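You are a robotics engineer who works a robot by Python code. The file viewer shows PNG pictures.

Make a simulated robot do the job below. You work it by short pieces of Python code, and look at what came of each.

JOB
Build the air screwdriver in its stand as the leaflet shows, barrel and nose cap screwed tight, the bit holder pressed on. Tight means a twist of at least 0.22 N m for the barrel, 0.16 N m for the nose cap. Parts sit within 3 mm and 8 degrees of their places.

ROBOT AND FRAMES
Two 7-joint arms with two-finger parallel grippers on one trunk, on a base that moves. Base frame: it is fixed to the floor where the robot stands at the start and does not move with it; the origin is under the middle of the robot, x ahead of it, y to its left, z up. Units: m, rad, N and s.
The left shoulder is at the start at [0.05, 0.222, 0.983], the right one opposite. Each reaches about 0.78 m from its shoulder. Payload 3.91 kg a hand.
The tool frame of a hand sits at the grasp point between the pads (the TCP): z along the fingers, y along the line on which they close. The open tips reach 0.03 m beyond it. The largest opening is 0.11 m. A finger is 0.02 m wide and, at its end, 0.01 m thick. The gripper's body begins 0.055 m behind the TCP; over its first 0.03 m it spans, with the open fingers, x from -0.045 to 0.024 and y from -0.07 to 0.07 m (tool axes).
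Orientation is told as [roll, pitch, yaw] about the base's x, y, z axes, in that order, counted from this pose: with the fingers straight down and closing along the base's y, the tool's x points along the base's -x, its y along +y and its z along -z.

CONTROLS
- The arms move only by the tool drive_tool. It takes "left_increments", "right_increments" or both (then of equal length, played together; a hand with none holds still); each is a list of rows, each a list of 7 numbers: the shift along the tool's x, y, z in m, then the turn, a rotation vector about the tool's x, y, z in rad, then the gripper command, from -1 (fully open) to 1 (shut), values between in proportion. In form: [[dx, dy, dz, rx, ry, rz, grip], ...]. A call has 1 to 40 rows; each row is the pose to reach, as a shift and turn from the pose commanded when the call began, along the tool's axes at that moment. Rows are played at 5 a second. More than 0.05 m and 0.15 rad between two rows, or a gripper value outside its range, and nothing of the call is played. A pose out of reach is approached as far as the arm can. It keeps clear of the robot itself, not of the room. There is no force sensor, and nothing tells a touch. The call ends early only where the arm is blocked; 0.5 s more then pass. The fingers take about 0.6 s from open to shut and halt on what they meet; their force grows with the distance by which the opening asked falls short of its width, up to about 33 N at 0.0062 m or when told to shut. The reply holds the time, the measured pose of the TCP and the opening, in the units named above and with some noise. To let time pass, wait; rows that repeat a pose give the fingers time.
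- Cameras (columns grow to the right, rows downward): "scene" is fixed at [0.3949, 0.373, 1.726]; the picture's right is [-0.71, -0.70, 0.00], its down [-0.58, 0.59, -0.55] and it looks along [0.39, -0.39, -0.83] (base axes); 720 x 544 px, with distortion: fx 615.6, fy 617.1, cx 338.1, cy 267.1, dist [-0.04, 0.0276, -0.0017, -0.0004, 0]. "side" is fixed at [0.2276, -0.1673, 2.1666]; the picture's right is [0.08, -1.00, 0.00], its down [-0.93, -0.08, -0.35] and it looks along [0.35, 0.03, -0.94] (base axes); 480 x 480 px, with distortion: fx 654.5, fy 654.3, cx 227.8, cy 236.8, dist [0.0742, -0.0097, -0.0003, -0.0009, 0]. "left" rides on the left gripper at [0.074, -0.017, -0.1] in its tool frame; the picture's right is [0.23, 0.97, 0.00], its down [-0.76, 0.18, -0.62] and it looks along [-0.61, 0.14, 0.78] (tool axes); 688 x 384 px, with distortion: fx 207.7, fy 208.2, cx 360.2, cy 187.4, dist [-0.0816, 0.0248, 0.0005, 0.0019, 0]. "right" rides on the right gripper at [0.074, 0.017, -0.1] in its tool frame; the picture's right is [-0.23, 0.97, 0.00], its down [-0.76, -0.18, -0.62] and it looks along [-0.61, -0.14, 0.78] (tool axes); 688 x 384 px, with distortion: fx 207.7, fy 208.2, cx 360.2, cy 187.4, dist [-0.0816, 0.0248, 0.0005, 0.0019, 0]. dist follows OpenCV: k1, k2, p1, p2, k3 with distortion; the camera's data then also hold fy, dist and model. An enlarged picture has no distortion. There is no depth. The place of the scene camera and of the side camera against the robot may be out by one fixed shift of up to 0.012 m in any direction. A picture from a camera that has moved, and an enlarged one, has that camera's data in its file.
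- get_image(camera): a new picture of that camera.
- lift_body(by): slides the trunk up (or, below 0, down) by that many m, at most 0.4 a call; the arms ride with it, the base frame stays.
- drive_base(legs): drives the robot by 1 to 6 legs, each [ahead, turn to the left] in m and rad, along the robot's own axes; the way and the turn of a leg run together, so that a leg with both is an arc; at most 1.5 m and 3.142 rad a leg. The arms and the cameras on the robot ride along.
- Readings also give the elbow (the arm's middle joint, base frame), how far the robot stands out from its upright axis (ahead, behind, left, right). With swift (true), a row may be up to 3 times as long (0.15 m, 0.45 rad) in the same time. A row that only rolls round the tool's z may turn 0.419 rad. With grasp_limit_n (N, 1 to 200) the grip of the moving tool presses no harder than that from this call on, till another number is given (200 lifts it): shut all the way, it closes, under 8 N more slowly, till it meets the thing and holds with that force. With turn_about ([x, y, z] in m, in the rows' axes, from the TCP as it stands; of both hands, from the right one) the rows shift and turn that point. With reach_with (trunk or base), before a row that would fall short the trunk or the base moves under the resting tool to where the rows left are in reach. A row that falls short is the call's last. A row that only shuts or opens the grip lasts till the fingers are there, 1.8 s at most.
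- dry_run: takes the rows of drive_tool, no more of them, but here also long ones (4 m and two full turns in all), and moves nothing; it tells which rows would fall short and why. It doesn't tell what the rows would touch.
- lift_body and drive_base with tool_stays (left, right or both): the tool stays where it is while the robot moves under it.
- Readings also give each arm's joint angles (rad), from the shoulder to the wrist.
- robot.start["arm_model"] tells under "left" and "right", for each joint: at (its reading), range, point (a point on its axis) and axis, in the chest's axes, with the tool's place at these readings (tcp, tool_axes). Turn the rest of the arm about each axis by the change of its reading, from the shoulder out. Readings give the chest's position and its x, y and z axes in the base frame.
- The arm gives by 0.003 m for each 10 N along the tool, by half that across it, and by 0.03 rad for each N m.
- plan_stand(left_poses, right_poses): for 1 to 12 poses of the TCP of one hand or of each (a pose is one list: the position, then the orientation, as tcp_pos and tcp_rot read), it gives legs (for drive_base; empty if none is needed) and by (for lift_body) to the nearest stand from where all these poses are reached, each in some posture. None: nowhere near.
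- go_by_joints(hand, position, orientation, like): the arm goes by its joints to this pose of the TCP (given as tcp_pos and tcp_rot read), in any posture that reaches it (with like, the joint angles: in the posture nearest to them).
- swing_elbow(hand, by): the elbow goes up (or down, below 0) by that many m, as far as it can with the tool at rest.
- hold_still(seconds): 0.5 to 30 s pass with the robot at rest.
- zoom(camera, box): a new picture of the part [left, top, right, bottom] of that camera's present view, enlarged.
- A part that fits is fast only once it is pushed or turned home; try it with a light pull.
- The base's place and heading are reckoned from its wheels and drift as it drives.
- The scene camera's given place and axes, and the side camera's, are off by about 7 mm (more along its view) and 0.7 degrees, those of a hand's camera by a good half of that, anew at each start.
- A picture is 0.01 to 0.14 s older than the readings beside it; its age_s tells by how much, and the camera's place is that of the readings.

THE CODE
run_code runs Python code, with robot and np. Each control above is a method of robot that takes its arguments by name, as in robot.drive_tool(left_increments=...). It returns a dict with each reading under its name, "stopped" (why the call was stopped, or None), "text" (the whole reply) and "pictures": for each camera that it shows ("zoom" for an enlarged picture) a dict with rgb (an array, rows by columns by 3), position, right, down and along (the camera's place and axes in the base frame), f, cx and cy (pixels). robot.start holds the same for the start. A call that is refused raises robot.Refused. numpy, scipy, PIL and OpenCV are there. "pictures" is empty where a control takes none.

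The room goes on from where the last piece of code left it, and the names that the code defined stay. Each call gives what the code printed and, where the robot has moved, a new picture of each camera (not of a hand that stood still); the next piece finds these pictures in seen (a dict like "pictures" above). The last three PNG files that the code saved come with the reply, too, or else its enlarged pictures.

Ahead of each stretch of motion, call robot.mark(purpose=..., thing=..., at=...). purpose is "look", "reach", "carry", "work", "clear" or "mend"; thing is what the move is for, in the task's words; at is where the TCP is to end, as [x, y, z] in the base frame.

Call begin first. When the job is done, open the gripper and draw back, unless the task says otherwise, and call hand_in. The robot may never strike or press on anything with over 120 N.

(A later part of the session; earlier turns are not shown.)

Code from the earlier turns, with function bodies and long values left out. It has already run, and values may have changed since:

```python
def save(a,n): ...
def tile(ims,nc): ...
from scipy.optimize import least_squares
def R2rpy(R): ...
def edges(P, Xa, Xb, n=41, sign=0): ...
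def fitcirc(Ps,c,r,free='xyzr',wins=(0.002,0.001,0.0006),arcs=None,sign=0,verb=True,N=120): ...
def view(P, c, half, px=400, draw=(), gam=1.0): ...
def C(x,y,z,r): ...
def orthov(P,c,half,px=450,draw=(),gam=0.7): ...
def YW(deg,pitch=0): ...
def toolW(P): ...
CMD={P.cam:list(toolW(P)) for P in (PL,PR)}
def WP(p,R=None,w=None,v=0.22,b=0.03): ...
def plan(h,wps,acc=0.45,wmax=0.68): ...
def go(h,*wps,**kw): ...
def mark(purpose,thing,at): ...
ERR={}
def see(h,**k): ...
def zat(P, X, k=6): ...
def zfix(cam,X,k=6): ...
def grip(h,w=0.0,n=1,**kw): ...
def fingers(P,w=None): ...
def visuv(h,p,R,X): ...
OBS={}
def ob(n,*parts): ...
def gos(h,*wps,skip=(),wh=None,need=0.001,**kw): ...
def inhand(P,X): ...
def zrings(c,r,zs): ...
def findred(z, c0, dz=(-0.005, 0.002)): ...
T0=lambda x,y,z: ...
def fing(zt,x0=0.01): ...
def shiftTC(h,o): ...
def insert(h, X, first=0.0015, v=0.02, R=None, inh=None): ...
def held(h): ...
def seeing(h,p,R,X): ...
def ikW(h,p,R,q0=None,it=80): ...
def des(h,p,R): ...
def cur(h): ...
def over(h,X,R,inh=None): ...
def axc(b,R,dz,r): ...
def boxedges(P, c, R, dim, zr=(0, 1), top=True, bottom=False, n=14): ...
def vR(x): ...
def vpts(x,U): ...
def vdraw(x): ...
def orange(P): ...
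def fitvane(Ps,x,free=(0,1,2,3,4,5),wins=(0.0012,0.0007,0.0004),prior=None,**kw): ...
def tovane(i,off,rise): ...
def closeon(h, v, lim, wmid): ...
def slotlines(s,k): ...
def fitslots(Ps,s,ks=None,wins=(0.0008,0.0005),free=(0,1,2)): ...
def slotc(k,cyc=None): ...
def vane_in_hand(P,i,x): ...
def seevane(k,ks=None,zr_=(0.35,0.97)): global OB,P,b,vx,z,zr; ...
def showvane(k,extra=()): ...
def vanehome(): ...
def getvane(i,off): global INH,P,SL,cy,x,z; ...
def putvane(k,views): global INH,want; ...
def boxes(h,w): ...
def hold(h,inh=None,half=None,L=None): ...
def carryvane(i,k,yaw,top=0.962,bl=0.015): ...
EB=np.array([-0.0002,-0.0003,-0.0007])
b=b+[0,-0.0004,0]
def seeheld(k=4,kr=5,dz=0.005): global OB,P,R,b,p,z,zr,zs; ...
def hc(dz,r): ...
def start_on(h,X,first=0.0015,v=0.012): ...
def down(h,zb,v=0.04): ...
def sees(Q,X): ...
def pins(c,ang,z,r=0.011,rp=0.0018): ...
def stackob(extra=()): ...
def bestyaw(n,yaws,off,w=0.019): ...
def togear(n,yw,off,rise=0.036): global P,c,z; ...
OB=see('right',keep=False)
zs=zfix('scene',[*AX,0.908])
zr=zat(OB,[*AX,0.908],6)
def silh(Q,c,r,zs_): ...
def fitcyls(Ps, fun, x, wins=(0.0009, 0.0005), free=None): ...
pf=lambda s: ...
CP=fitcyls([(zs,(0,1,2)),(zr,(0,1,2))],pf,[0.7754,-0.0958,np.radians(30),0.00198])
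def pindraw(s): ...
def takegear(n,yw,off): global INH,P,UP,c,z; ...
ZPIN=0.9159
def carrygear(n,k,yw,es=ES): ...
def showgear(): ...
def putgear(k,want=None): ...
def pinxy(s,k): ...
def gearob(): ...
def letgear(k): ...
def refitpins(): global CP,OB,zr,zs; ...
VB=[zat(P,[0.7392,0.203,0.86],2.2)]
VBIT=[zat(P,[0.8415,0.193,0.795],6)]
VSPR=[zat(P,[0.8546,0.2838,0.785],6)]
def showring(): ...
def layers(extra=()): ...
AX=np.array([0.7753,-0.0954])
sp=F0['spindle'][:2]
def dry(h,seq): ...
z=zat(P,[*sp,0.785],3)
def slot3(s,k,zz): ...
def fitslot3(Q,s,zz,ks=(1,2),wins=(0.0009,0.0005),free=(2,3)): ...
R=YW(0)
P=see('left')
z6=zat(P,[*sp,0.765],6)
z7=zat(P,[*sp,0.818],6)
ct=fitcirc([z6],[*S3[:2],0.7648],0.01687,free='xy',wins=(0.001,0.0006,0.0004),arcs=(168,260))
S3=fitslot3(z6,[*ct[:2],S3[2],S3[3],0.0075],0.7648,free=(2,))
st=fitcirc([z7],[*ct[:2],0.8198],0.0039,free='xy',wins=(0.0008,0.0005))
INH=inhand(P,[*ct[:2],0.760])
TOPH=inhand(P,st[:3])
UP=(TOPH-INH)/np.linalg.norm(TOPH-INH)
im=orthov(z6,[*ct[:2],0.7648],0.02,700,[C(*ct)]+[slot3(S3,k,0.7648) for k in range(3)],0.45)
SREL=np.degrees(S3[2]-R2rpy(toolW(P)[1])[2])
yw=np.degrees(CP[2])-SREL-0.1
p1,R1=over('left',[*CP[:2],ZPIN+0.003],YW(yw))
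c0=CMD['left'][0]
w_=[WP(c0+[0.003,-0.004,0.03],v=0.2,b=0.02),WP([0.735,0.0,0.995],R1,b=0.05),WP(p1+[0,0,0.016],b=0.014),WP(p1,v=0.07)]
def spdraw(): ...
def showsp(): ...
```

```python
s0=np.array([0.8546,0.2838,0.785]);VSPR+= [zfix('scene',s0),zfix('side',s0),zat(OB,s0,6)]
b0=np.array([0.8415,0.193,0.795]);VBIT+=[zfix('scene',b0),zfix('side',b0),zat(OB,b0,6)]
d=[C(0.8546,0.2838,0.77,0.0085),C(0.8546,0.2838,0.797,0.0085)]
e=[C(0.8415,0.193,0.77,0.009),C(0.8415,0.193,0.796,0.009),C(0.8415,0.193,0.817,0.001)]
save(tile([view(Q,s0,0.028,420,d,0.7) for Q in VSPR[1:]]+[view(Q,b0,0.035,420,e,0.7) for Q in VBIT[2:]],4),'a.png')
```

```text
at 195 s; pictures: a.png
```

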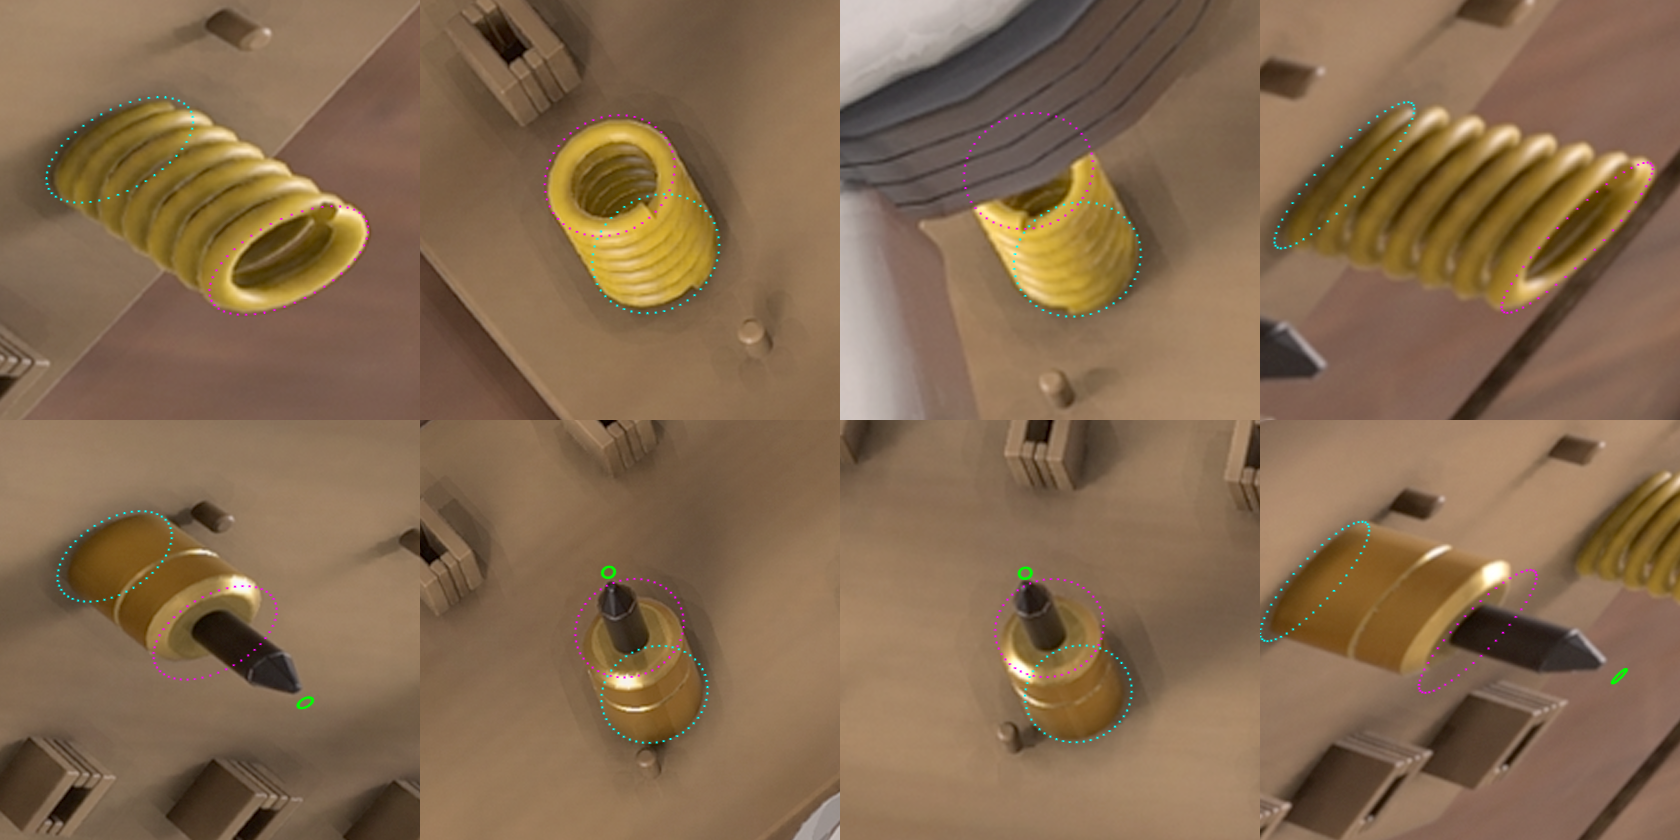

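```python
stackob([(775.3,-95.7,892,912,21.2),(775.5,-95.2,912,917,17),(775.5,-95.2,917,972,5.1)])
mark('clear','spindle',[*CMD['left'][0][:2],1.01]);grip('left',0.022)
R=YW(-10);tgt=np.array([0.8546,0.2838,0.797+0.007+0.03])-EB;c0=CMD['left'][0]
mark('reach','spring',tgt-[0,0,0.024])
gos('left',WP([c0[0],c0[1],1.018],v=0.18,b=0.012),WP([tgt[0],tgt[1]-0.01,0.95],R,0.03,b=0.08),WP(tgt,v=0.18),need=0.002)
P=see('left');z=zat(P,[0.8546,0.2838,0.787],5);VSPR.append(z);VBIT.append(zat(P,b0,5));VB.append(zat(P,[0.7392,0.203,0.83],2))
OB=see('right',keep=False);SPN=[zfix('scene',[*AX,0.94]),zat(OB,[*AX,0.94],3)]
spc=fitcyls([(SPN[0],(0,)),(SPN[1],(0,))],lambda s:[(s[:2],s[2],0.955,0.969)],[*AX,0.005])
spl=fitcyls([(SPN[0],(0,)),(SPN[1],(0,))],lambda s:[(s[:2],s[2],0.922,0.94)],[*AX,0.005])
save(tile([view(z,[0.8546,0.2838,0.787],0.025,600,d+fingers(P),0.7)]+[view(Q,[*AX,0.94],0.04,600,[C(*spc[:2],0.9718,0.004),C(*spl[:2],0.9168,0.005)],0.7) for Q in SPN],3),'a.png')
```

```text
left 1 rows t 195.4 cmd [775.7 -93.6 968.1] fk-cmd [ 5.2 -1.9 -0.1] [-1.  1.  1.] w 0.022 q [ 1.9   0.13 -1.77  1.52  1.91 -1.44  1.31] chest z 1.0972
["left joints allow a turn about the tool's z of: [4.363, -2.094]"]
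  clearance [('stack', 3.5, 'tip', 2), ('spring', 8.4, 'tip', 14), ('vh0', 28.4, 'tip', 14), ('vh1', 31.2, 'tip', 14)]
left 15 rows t 199.0 cmd [854.8 284.1 834.7] fk-cmd [ 5.9 -0.3 -1.7] [-3.  4. -2.] w 0.0303 q [ 1.7   1.06 -1.98  1.6   1.63 -1.27  0.45] chest z 1.0944
["left joints allow a turn about the tool's z of: [3.316, -2.443]"]
loc left 55 mad 0.068 extra [ 2.92 -4.41 -3.98 -0.64  1.56 -1.72] sd [0.14 0.21 0.05 0.9  0.6  0.28]
  true [854.78 282.63 832.64] [-0.17  0.16 -9.87] true-cmd [-0.02 -1.47 -2.06] [-2.5  3.3  2.3] true-fk [-5.96 -1.13 -0.33] [ 0.1 -0.3  4. ]
loc right 204 mad 0.039 extra [ 2.12 -4.09 -5.25  2.72  1.55 -0.53] sd [0.03 0.04 0.01 0.12 0.08 0.05]
  true [ 749.48 -303.53  909.59] [ 21.06 -15.94   0.18] true-cmd [-0.43  0.1  -0.41] [-2.4  1.9  2.5] true-fk [-2.3   0.14  0.49] [2.4 0.9 2.1]
  cyl [775.6  -95.26   4.94] mad 0.058 55
  cyl [775.56 -95.22   5.03] mad 0.069 56
at 199 s; pictures: scene, left, side, a.png
```

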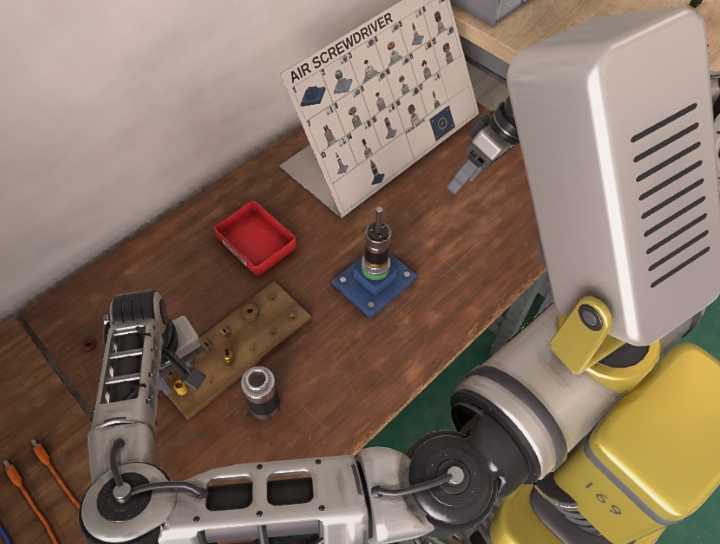

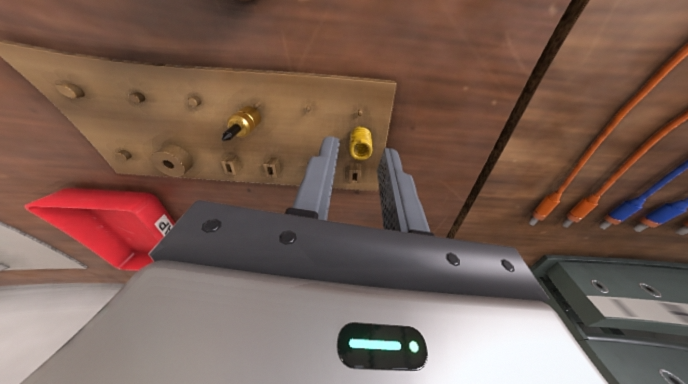

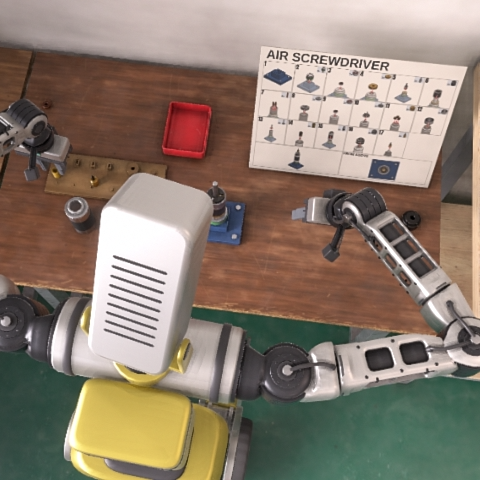

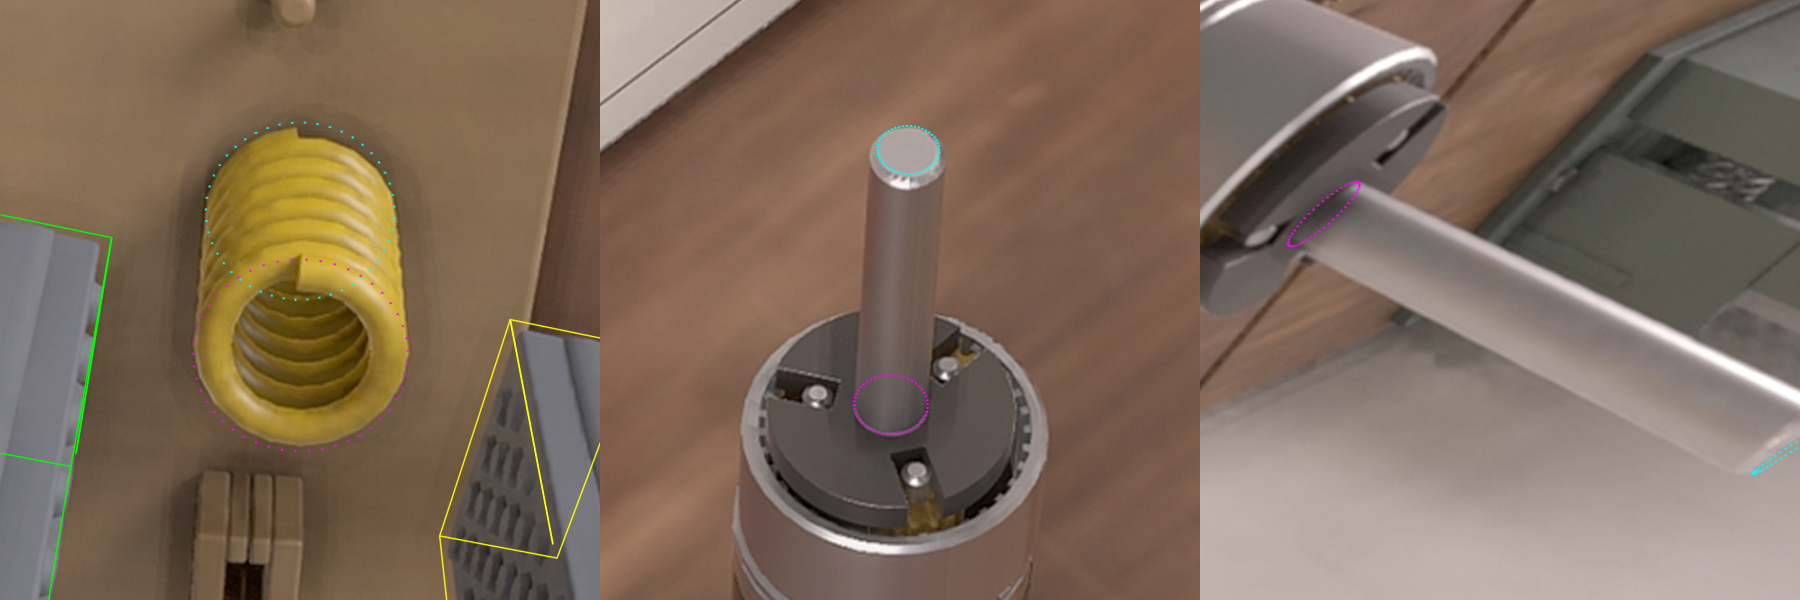

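```python
sc=fitcyls([(VSPR[1],(0,)),(VSPR[2],(0,)),(z,(0,))],lambda s:[(s[:2],s[2],0.775,0.793)],[0.8546,0.2838,0.0082],wins=(0.0012,0.0007))
ci=fitcirc([z],[*sc[:2],0.7957],0.0055,free='xyr',wins=(0.001,0.0006),arcs=(-70,140,200,260))
R=YW(-10);p1,R1=des('left',np.array([*sc[:2],0.779+0.03]),R)
gos('left',WP(p1,R1,v=0.08),skip=['spring'],need=0.003)
grip('left',0,grasp_limit_n=12)
P=see('left');z=zat(P,[*sc[:2],0.787],5)
ci2=fitcirc([z],ci[:3],ci[3],free='xy',wins=(0.001,0.0006),arcs=(-70,140,200,260))
sc2=sc[:2]+ci2[:2]-ci[:2];INH=inhand(P,[*sc2,0.770]);UP=np.array([0,0,-1.])
save(tile([view(VSPR[-1],[*sc[:2],0.787],0.02,600,[C(*ci),C(*sc[:2],0.771,sc[2])],0.7),view(z,[*sc[:2],0.787],0.02,600,[C(*ci2),C(*sc2,0.771,sc[2])],0.7)],2),'a.png')
```

```text
cyl [854.13 283.76   8.46] mad 0.062 84
  c [854.24 283.86 795.7 ] D 11.32 mad 0.077 118
  clearance [('pegs', 11.9, 'tip', 2), ('vh0', 19.9, 'tip', 2), ('vh1', 23.9, 'tip', 2), ('barrel', 49.5, 'body2', 2)]
left 3 rows t 200.1 cmd [854.2 285.2 811.1] fk-cmd [ 8.2 -1.  -0.7] [-2.  4. -3.] w 0.0303 q [ 1.63  1.04 -1.98  1.58  1.61 -1.22  0.44] chest z 1.0977
["left joints allow a turn about the tool's z of: [3.316, -2.443]"]
left 1 rows t 201.5 cmd [854.2 285.2 811.1] fk-cmd [ 8.7 -1.2 -0.7] [-3.  3. -3.] w 0.0163 q [ 1.63  1.04 -1.98  1.58  1.61 -1.22  0.44] chest z 1.0977
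["left joints allow a turn about the tool's z of: [3.316, -2.443]"]
loc left 52 mad 0.048 extra [ 3.58 -5.2  -4.74 -0.63  0.59 -1.94] sd [0.18 0.13 0.09 0.58 0.95 0.66]
  true [853.82 284.95 809.75] [-0.31  0.04 -9.88] true-cmd [-0.33 -0.29 -1.31] [-5.2  1.6  2.1] true-fk [-8.98  0.92 -0.57] [-2.  -0.9  5.2]
  c [854.24 284.73 795.7 ] D 11.32 mad 0.061 111
  in hand [-0.38 -0.04 39.75]
at 202 s; pictures: scene, left, side, a.png
```

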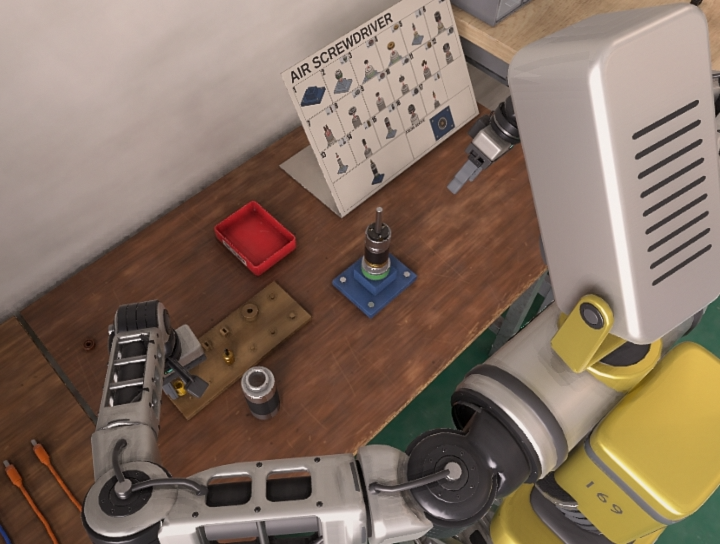

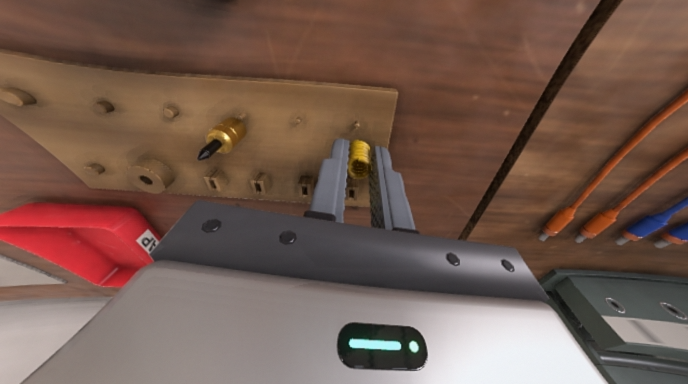

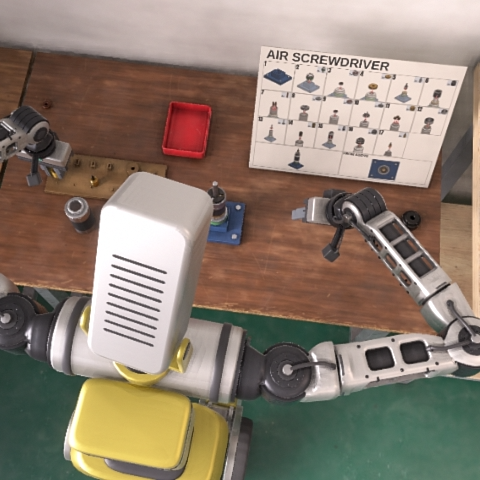

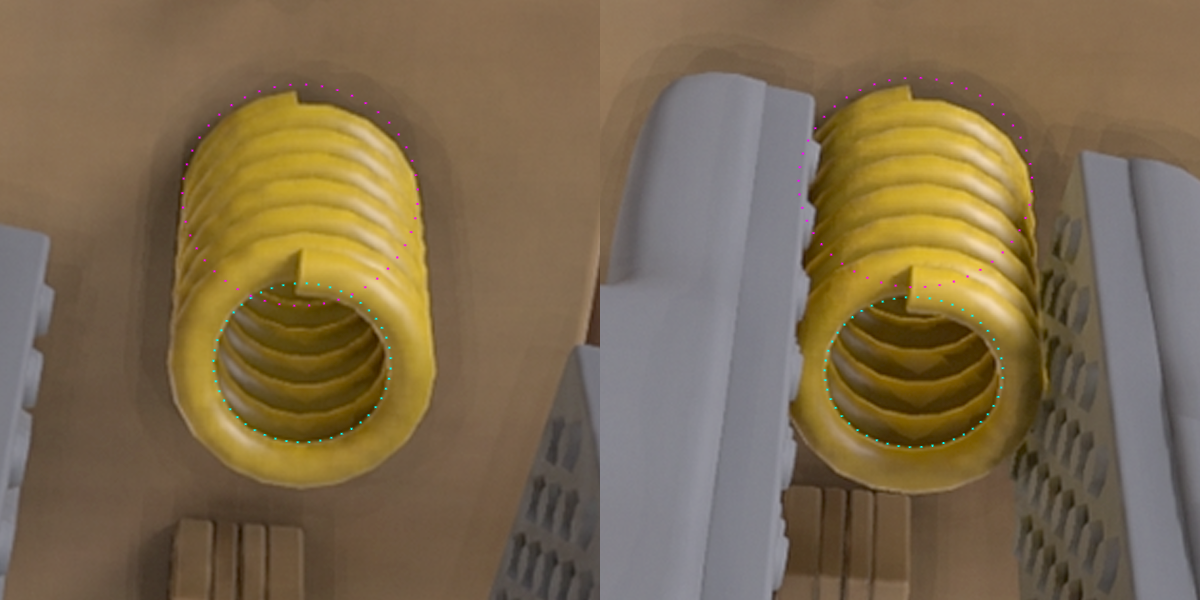

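```python
ERR['left']=(np.array([0.0002,-0.0015,-0.0008]),np.array([-0.001,0.001,0.001]))
p1,R1=over('left',[*spc[:2],0.9755],YW(-10));c0=CMD['left'][0]
mark('carry','spring',p1-[0,0,0.058]);OBS.pop('spring',None);hold('left',INH,(0.0085,0.0085),0.027)
gos('left',WP(c0+[0,0,0.03],v=0.15,b=0.005),WP(c0+[0,0,0.215],v=0.22,b=0.12),WP(p1+[0,0,0.016],R1,b=0.014),WP(p1,v=0.07),wh=0.017,need=0.001);hold('left')
seeheld(6,5,dz=0.003)
def showspr(): save(tile([view(Q,b+[0,0,0.003],0.027,600,[hc(0.0257,0.0056),hc(0.001,0.0084),C(*spc[:2],0.9718,0.004)],0.6) for Q in(z,zr,zs)],3),'a.png')
showspr()
```

```text
clearance [('stack', 4.3, 'held', 15), ('pegs', 8.8, 'held', 0), ('vh0', 18.1, 'tip', 0), ('vh1', 26.4, 'tip', 0)]
left 16 rows t 205.2 cmd [ 775.1  -93.6 1016. ] fk-cmd [ 7.3 -1.9  0. ] [-2.  6. -4.] w 0.0163 q [ 1.98  0.13 -1.72  1.47  1.99 -1.52  1.22] chest z 1.0976
["left joints allow a turn about the tool's z of: [4.189, -2.269]"]
loc left 152 mad 0.028 extra [ 3.73 -4.12 -3.05 -1.03  1.58 -3.15] sd [0.03 0.04 0.01 0.1  0.05 0.03]
  true [ 776.41  -94.32 1015.48] [-0.16  0.18 -9.81] true-cmd [ 1.34 -0.71 -0.57] [-2.2  3.6  3.4] true-fk [-5.92  1.2  -0.59] [-0.3 -2.1  7.9]
  held point [776.64 -94.52 975.73]
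loc right 203 mad 0.041 extra [ 2.11 -4.11 -5.2   2.63  1.6  -0.59] sd [0.03 0.04 0.01 0.12 0.09 0.05]
  true [ 749.52 -303.4   909.67] [ 21.06 -15.95   0.2 ] true-cmd [-0.39  0.23 -0.33] [-2.4  1.6  2.8] true-fk [-5.06  1.1  -0.49] [0.8 2.2 3.1]
at 205 s; pictures: scene, left, side, a.png
```

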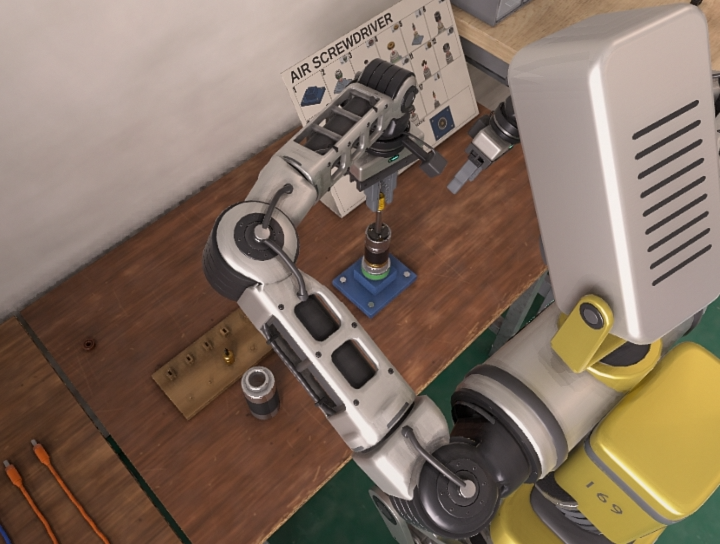

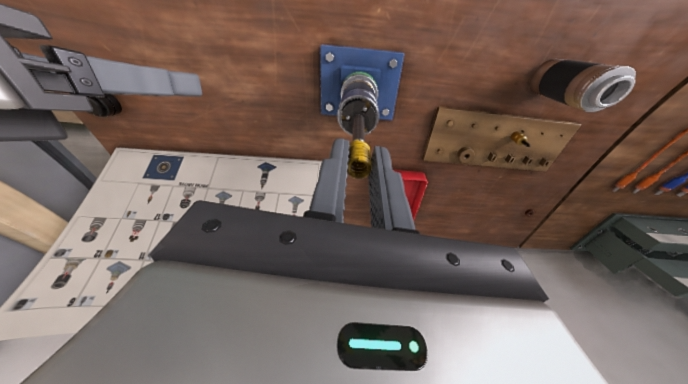

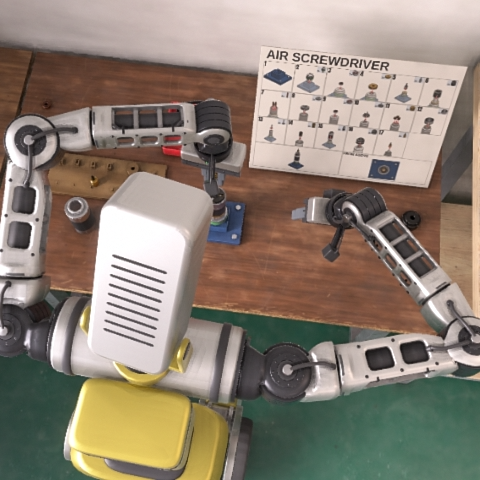

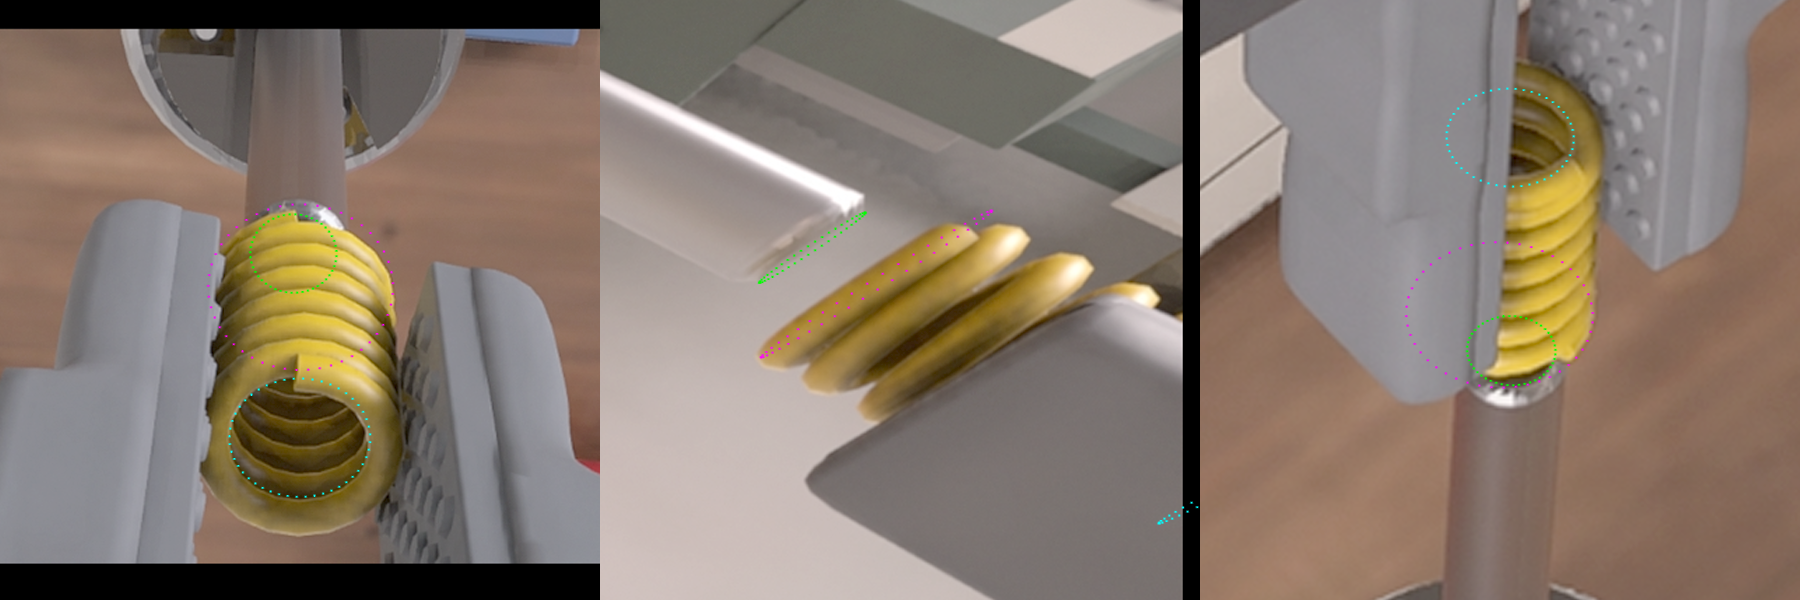

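```python
ok=start_on('left',[0.7754,-0.09525,0.967],first=0.002,v=0.012)
if ok:
    b_=held('left')[1];c0=CMD['left'][0];d_=np.r_[(spc[:2]-b_[:2]).clip(-0.0008,0.0008),0]*0.7
    t=np.array([c0[0],c0[1],over('left',[0,0,0.9172],cur('left'))[0][2]])+d_
    go('left',WP(t+[0,0,0.005],v=0.06,b=0),WP(t,v=0.025))
seeheld(5,4,dz=0.012);showspr();print(ok)
```

```text
left 4 rows t 206.3 cmd [ 773.8  -94.3 1007.3] fk-cmd [ 8.2 -2.3  0.4] [-3.  5. -2.] w 0.0163 q [ 1.96  0.13 -1.73  1.48  1.97 -1.5   1.23] chest z 1.0976
["left joints allow a turn about the tool's z of: [4.189, -2.269]"]
loc left 152 mad 0.026 extra [ 3.02 -2.66 -3.37 -0.76  2.84 -2.04] sd [0.03 0.04 0.01 0.09 0.05 0.03]
  true [ 775.15  -95.62 1006.9 ] [-0.18  0.2  -9.81] true-cmd [ 1.32 -1.27 -0.42] [-2.5  4.   3.3] true-fk [-6.9   0.99 -0.79] [ 0.8 -0.6  4.9]
  held point [775.36 -95.82 967.15]
  held back by 0.15
loc left 151 mad 0.025 extra [ 3.02 -2.69 -3.36 -0.83  2.84 -2.06] sd [0.02 0.03 0.01 0.09 0.05 0.03]
  true [ 775.14  -95.62 1006.88] [-0.18  0.2  -9.81] true-cmd [ 1.3  -1.28 -0.44] [-2.5  3.9  3.3] true-fk [-6.91  0.99 -0.81] [ 0.8 -0.7  4.9]
  held point [775.35 -95.83 967.13]
left 6 rows t 207.9 cmd [774.  -93.9 957.4] fk-cmd [ 7.4 -2.3 -0. ] [-4.  4. -1.] w 0.0163 q [ 1.89  0.13 -1.8   1.53  1.91 -1.4   1.26] chest z 1.0979
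["left joints allow a turn about the tool's z of: [4.189, -2.269]"]
loc left 176 mad 0.03 extra [ 4.36 -4.06 -2.53  1.62  1.62 -1.45] sd [0.02 0.03 0.01 0.09 0.04 0.03]
  true [774.45 -95.35 956.58] [-0.19  0.18 -9.81] true-cmd [ 0.44 -1.41 -0.8 ] [-2.8  3.6  3.2] true-fk [-6.99  0.92 -0.78] [ 0.9 -0.1  4.1]
  held point [774.68 -95.57 916.83]
loc right 204 mad 0.04 extra [ 2.09 -4.06 -5.25  2.74  1.53 -0.52] sd [0.03 0.04 0.01 0.12 0.09 0.05]
  true [ 749.48 -303.46  909.6 ] [ 21.06 -15.93   0.19] true-cmd [-0.42  0.18 -0.4 ] [-2.4  1.9  2.7] true-fk [-5.39  1.87 -0.07] [2.3 1.8 4.9]
True
at 208 s; pictures: scene, left, side, a.png
```

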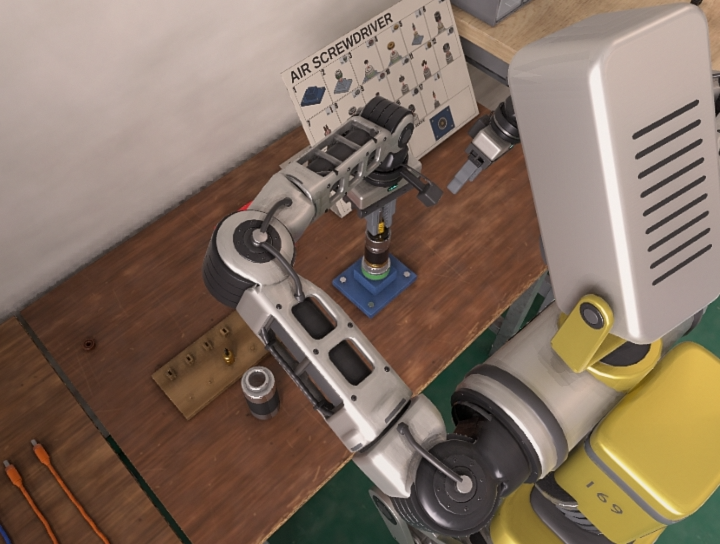

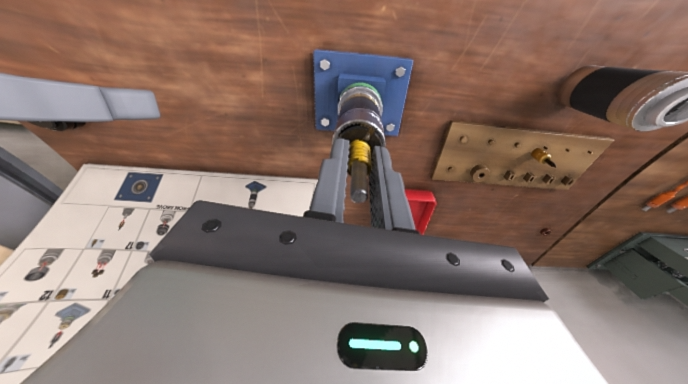

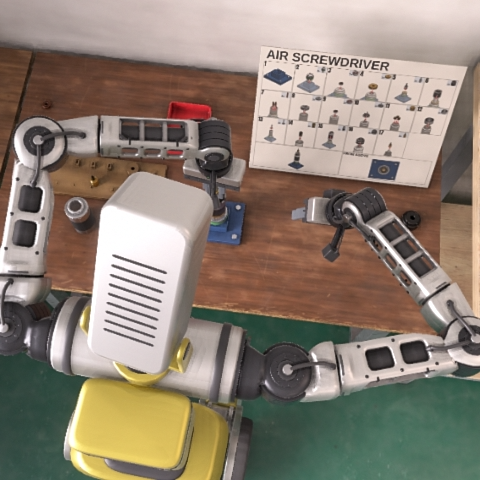

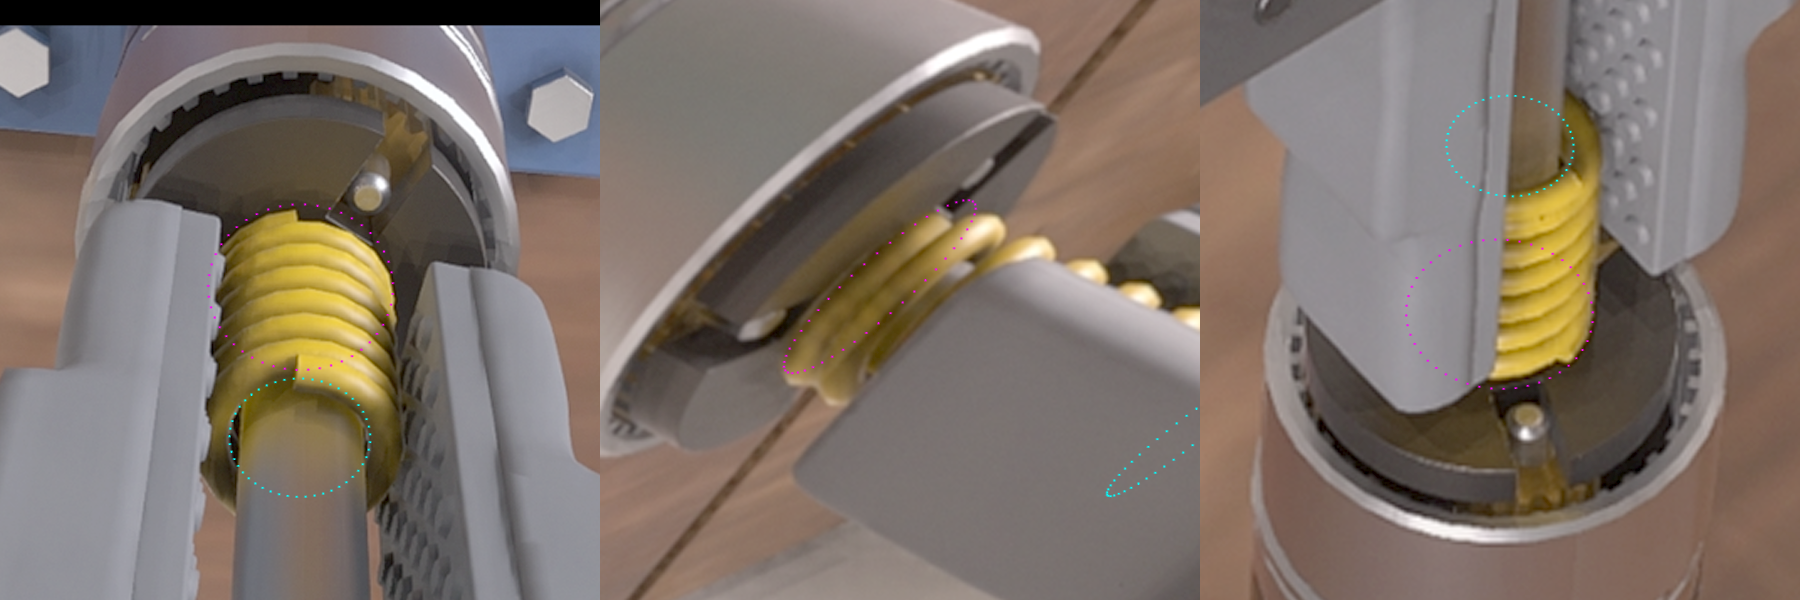

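```python
bx=np.array([0.7392,0.203,0.83])
VB+=[zfix('scene',bx),zfix('side',bx),zat(P,bx,3)]
Vs=[VB[-3],VB[-2],VB[-1],VB[2]]
bc=fitcyls([(Q,(0,)) for Q in Vs],lambda s:[(s[:2],s[2],0.79,0.82)],[0.7392,0.203,0.025],wins=(0.0012,0.0007))
bc2=fitcyls([(Q,(0,)) for Q in Vs],lambda s:[(s[:2],s[2],0.835,0.85)],[0.7392,0.203,0.025],wins=(0.0012,0.0007))
bt=fitcirc([VB[-3],VB[-2],VB[2],VB[0]],[*bc[:2],0.872],0.0147,free='xyzr',wins=(0.001,0.0006))
dd=[C(*bt),C(*bc[:2],0.864,0.025),C(*bc[:2],0.76,0.025),C(*bc[:2],0.8645,0.016)]
save(tile([view(Q,bx,0.07,600,dd,0.7) for Q in Vs+[VB[0]]],3),'a.png')
```

```text
cyl [739.75 202.98  24.95] mad 0.243 96
  cyl [739.   202.42  24.74] mad 0.264 90
  c [739.27 202.93 871.69] D 29.71 mad 0.236 358
at 208 s; pictures: a.png
```

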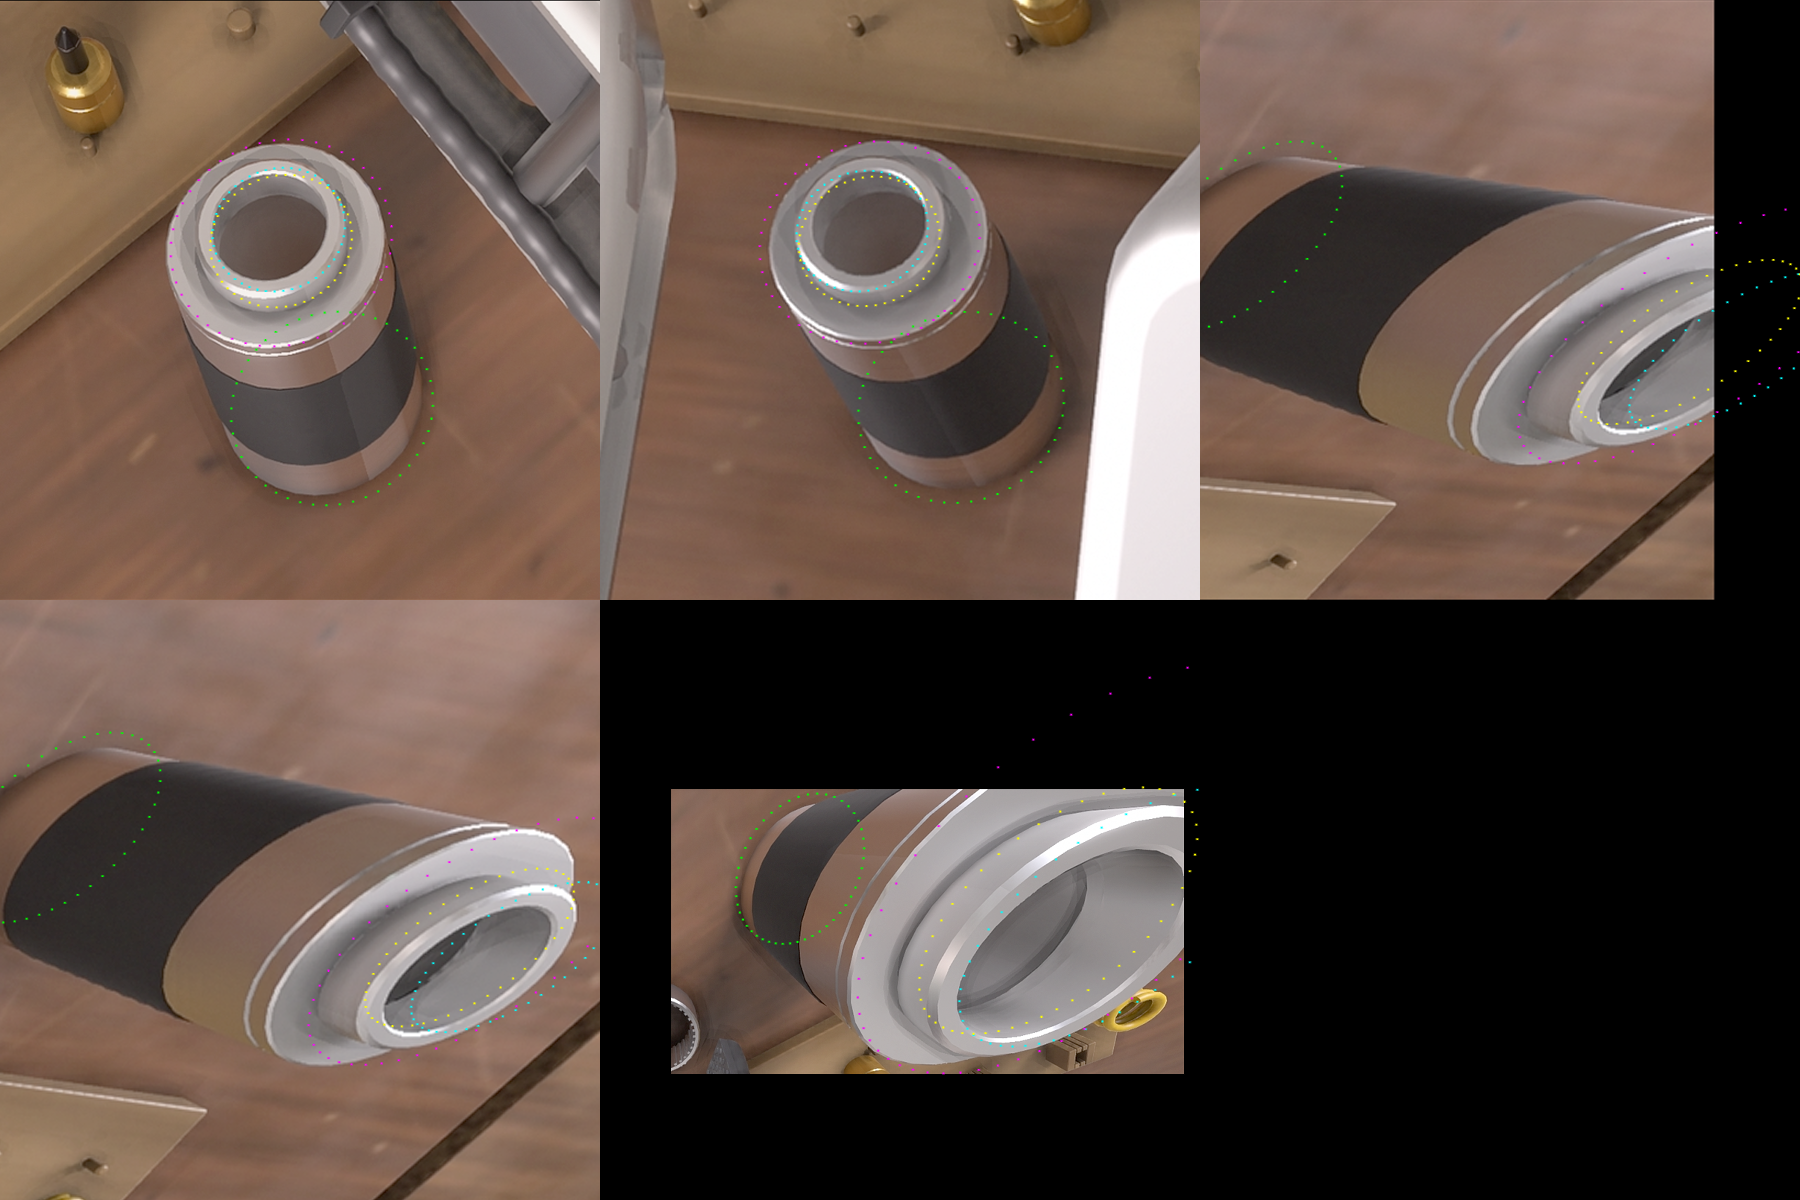

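```python
bt=fitcirc([VB[-3],VB[-2],VB[2],VB[0]],[0.7425,0.203,0.866],0.013,free='xyzr',wins=(0.0018,0.001,0.0006))
bc=fitcyls([(Q,(0,)) for Q in Vs],lambda s:[(s[:2],s[2],0.785,0.82)],[*bt[:2],0.024],wins=(0.002,0.001,0.0007))
bc2=fitcyls([(Q,(0,)) for Q in Vs],lambda s:[(s[:2],s[2],0.83,0.85)],[*bt[:2],0.024],wins=(0.002,0.001,0.0007))
dd=[C(*bt),C(*bc[:2],0.857,bc[2]),C(*bc[:2],0.76,bc[2]),C(*bc[:2],0.857,0.017)]
save(tile([view(Q,bx,0.07,600,dd,0.7) for Q in Vs+[VB[0]]],3),'a.png')
```

```text
c [743.04 203.11 867.2 ] D 25.78 mad 0.075 459
  cyl [743.34 203.31  25.23] mad 0.144 111
  cyl [743.21 203.12  24.87] mad 0.095 107
at 208 s; pictures: a.png
```

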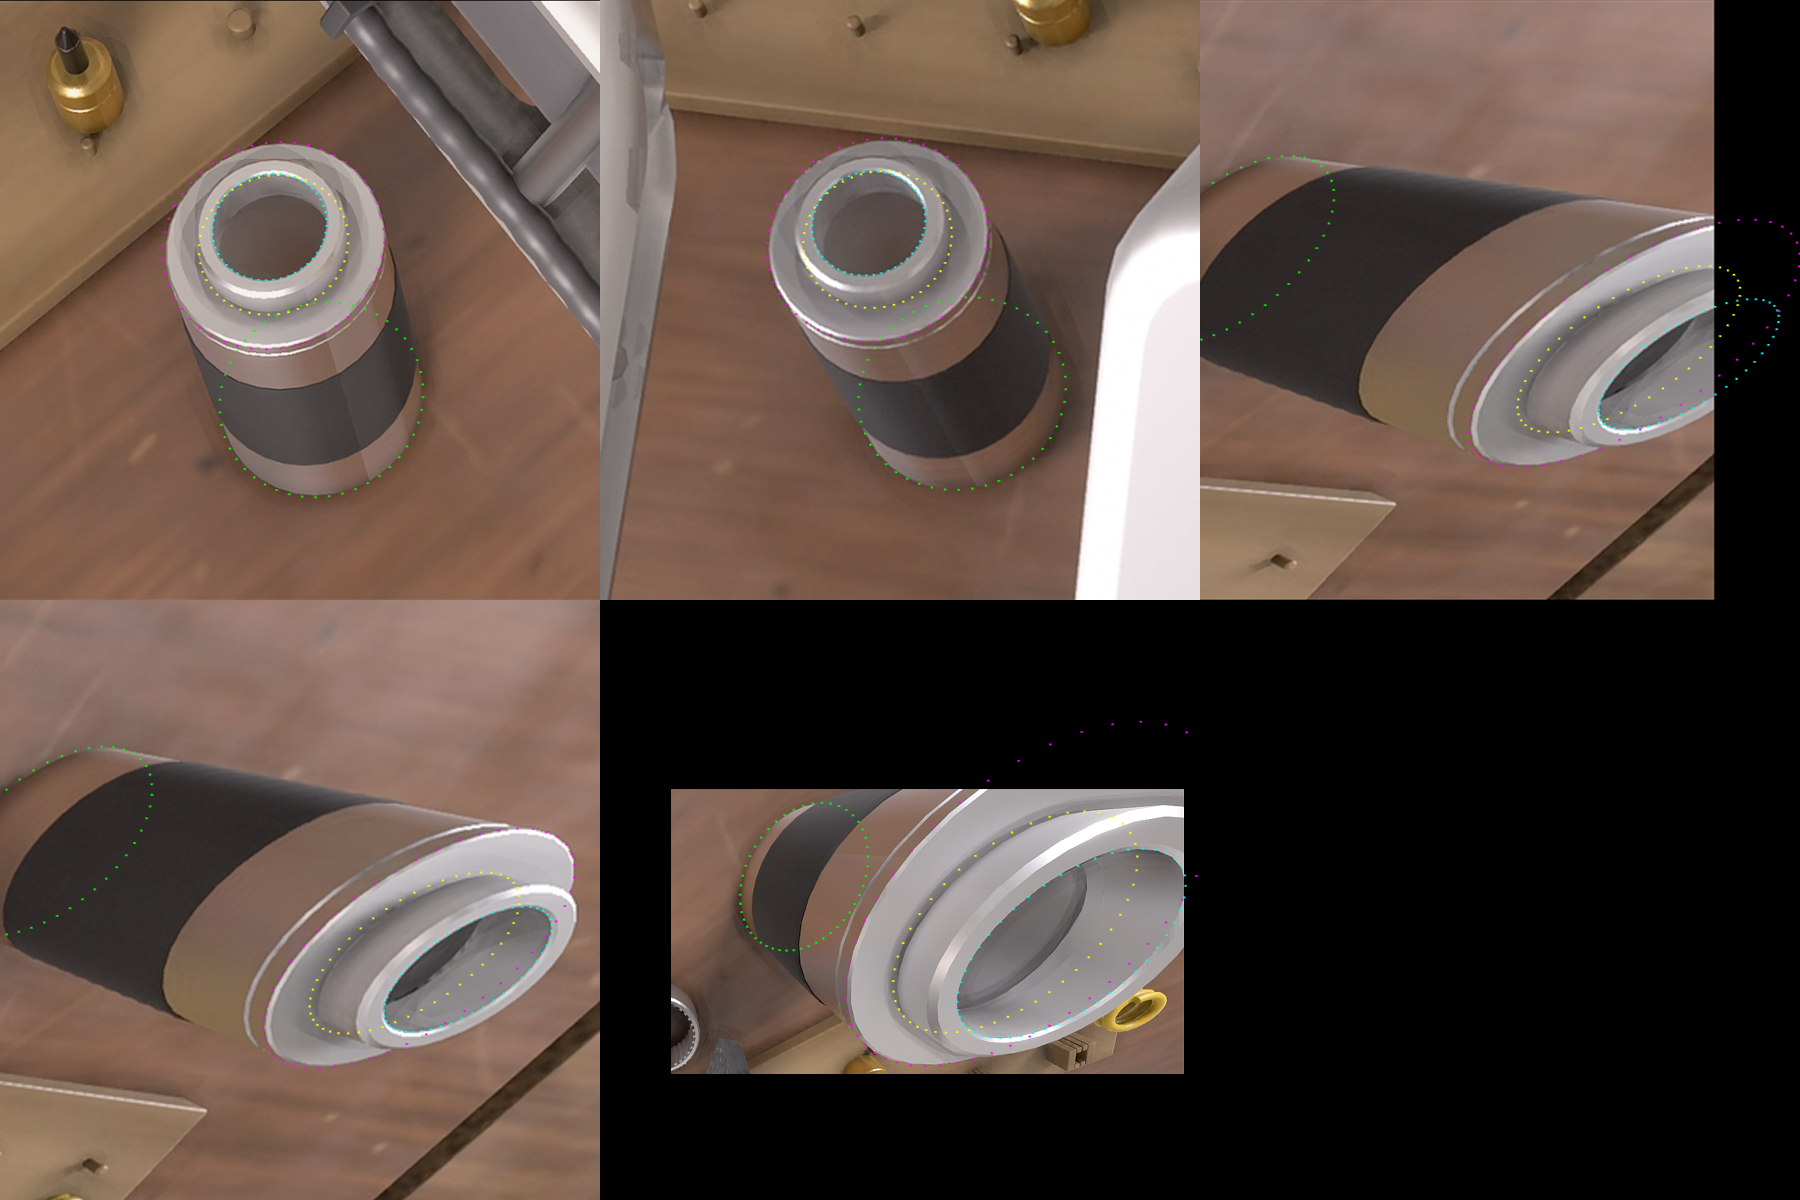

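```python
BX=np.array([0.74315,0.20315])
ob('barrel',(743.15,203.15,760,857.5,25.2),(743.15,203.15,857.5,867.3,16.6))
stackob([(775.3,-95.7,892,912,21.2),(775.5,-95.2,912,917,17),(775.3,-95.3,917,944,8.5),(775.5,-95.2,917,972,5.1)])
mark('clear','spring',[*CMD['left'][0][:2],1.012]);grip('left',0.026)
R=YW(40);tgt=np.array([*BX,0.8645+0.03])-EB-np.array([0,-0.0008,0]);c0=CMD['left'][0]
mark('reach','barrel',tgt-[0,0,0.031])
gos('left',WP([c0[0],c0[1],1.018],v=0.18,b=0.012),WP([tgt[0],tgt[1]-0.005,0.97],R,0.066,b=0.05),WP(tgt,v=0.16),need=0.002)
P=see('left');z=zat(P,[*BX,0.86],3)
c=fitcirc([z],[*BX,0.8672],0.0129,free='xyr',wins=(0.001,0.0006,0.0004))
OB=see('right',keep=False);SPN=[zfix('scene',[*AX,0.94]),zat(OB,[*AX,0.94],3)]
spc=fitcyls([(SPN[0],(0,)),(SPN[1],(0,))],lambda s:[(s[:2],s[2],0.955,0.969)],[*AX,0.005])
LY,ims=layers()
save(tile([view(z,[*BX,0.86],0.04,750,[C(*c),C(*BX,0.857,0.025)]+fingers(P),0.7),view(SPN[0],[*AX,0.93],0.05,750,[C(*spc[:2],0.9718,0.004)],0.7)]+ims,2),'a.png')
```

```text
left 1 rows t 208.4 cmd [774.  -93.9 957.4] fk-cmd [ 6.8 -2.3 -0.2] [-3.  4. -2.] w 0.0264 q [ 1.89  0.13 -1.8   1.53  1.91 -1.4   1.26] chest z 1.0979
["left joints allow a turn about the tool's z of: [4.189, -2.269]"]
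  clearance [('stack', 3.4, 'tip', 0), ('barrel', 10.1, 'tip', 12), ('bit', 77.4, 'tip', 12), ('pegs', 104.0, 'tip', 12)]
left 13 rows t 211.4 cmd [743.3 204.2 895.2] fk-cmd [ 4.5  0.  -0.2] [-3.  3. -3.] w 0.0653 q [ 1.96  1.14 -2.08  2.17  1.63 -1.36  1.78] chest z 1.0994
["left joints allow a turn about the tool's z of: [4.712, -1.222]"]
loc left 98 mad 0.043 extra [ 8.83 -2.37 -1.4   1.29  2.95 -1.12] sd [0.03 0.07 0.03 0.24 0.1  0.06]
  true [742.72 203.22 893.73] [ 0.04  0.18 40.11] true-cmd [-0.63 -1.03 -1.47] [-1.5  2.8  1.9] true-fk [-5.15 -1.06 -1.22] [ 1.5 -0.1  5. ]
  c [743.23 203.16 867.2 ] D 25.87 mad 0.058 120
loc right 205 mad 0.041 extra [ 2.04 -4.01 -5.24  2.79  1.67 -0.53] sd [0.03 0.04 0.01 0.13 0.09 0.05]
  true [ 749.52 -303.52  909.61] [ 21.06 -15.94   0.19] true-cmd [-0.39  0.11 -0.39] [-2.4  1.8  2.7] true-fk [-2.6   0.67 -0.29] [ 2.  -0.1  5.1]
  cyl [775.51 -95.42   4.97] mad 0.057 54
collar  cyl [774.91 -94.95  25.1 ] mad 0.18 52
thread  cyl [775.11 -95.24  20.7 ] mad 0.168 55
brass  cyl [775.29 -95.51  20.73] mad 0.08 53
cyl_lo  cyl [775.33 -95.58  20.73] mad 0.108 55
cyl_hi  cyl [775.39 -95.16  20.48] mad 0.095 54
front  cyl [774.79 -95.4   20.36] mad 0.113 47
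ring  cyl [774.97 -95.97  20.89] mad 0.053 56
at 211 s; pictures: scene, left, side, a.png
```

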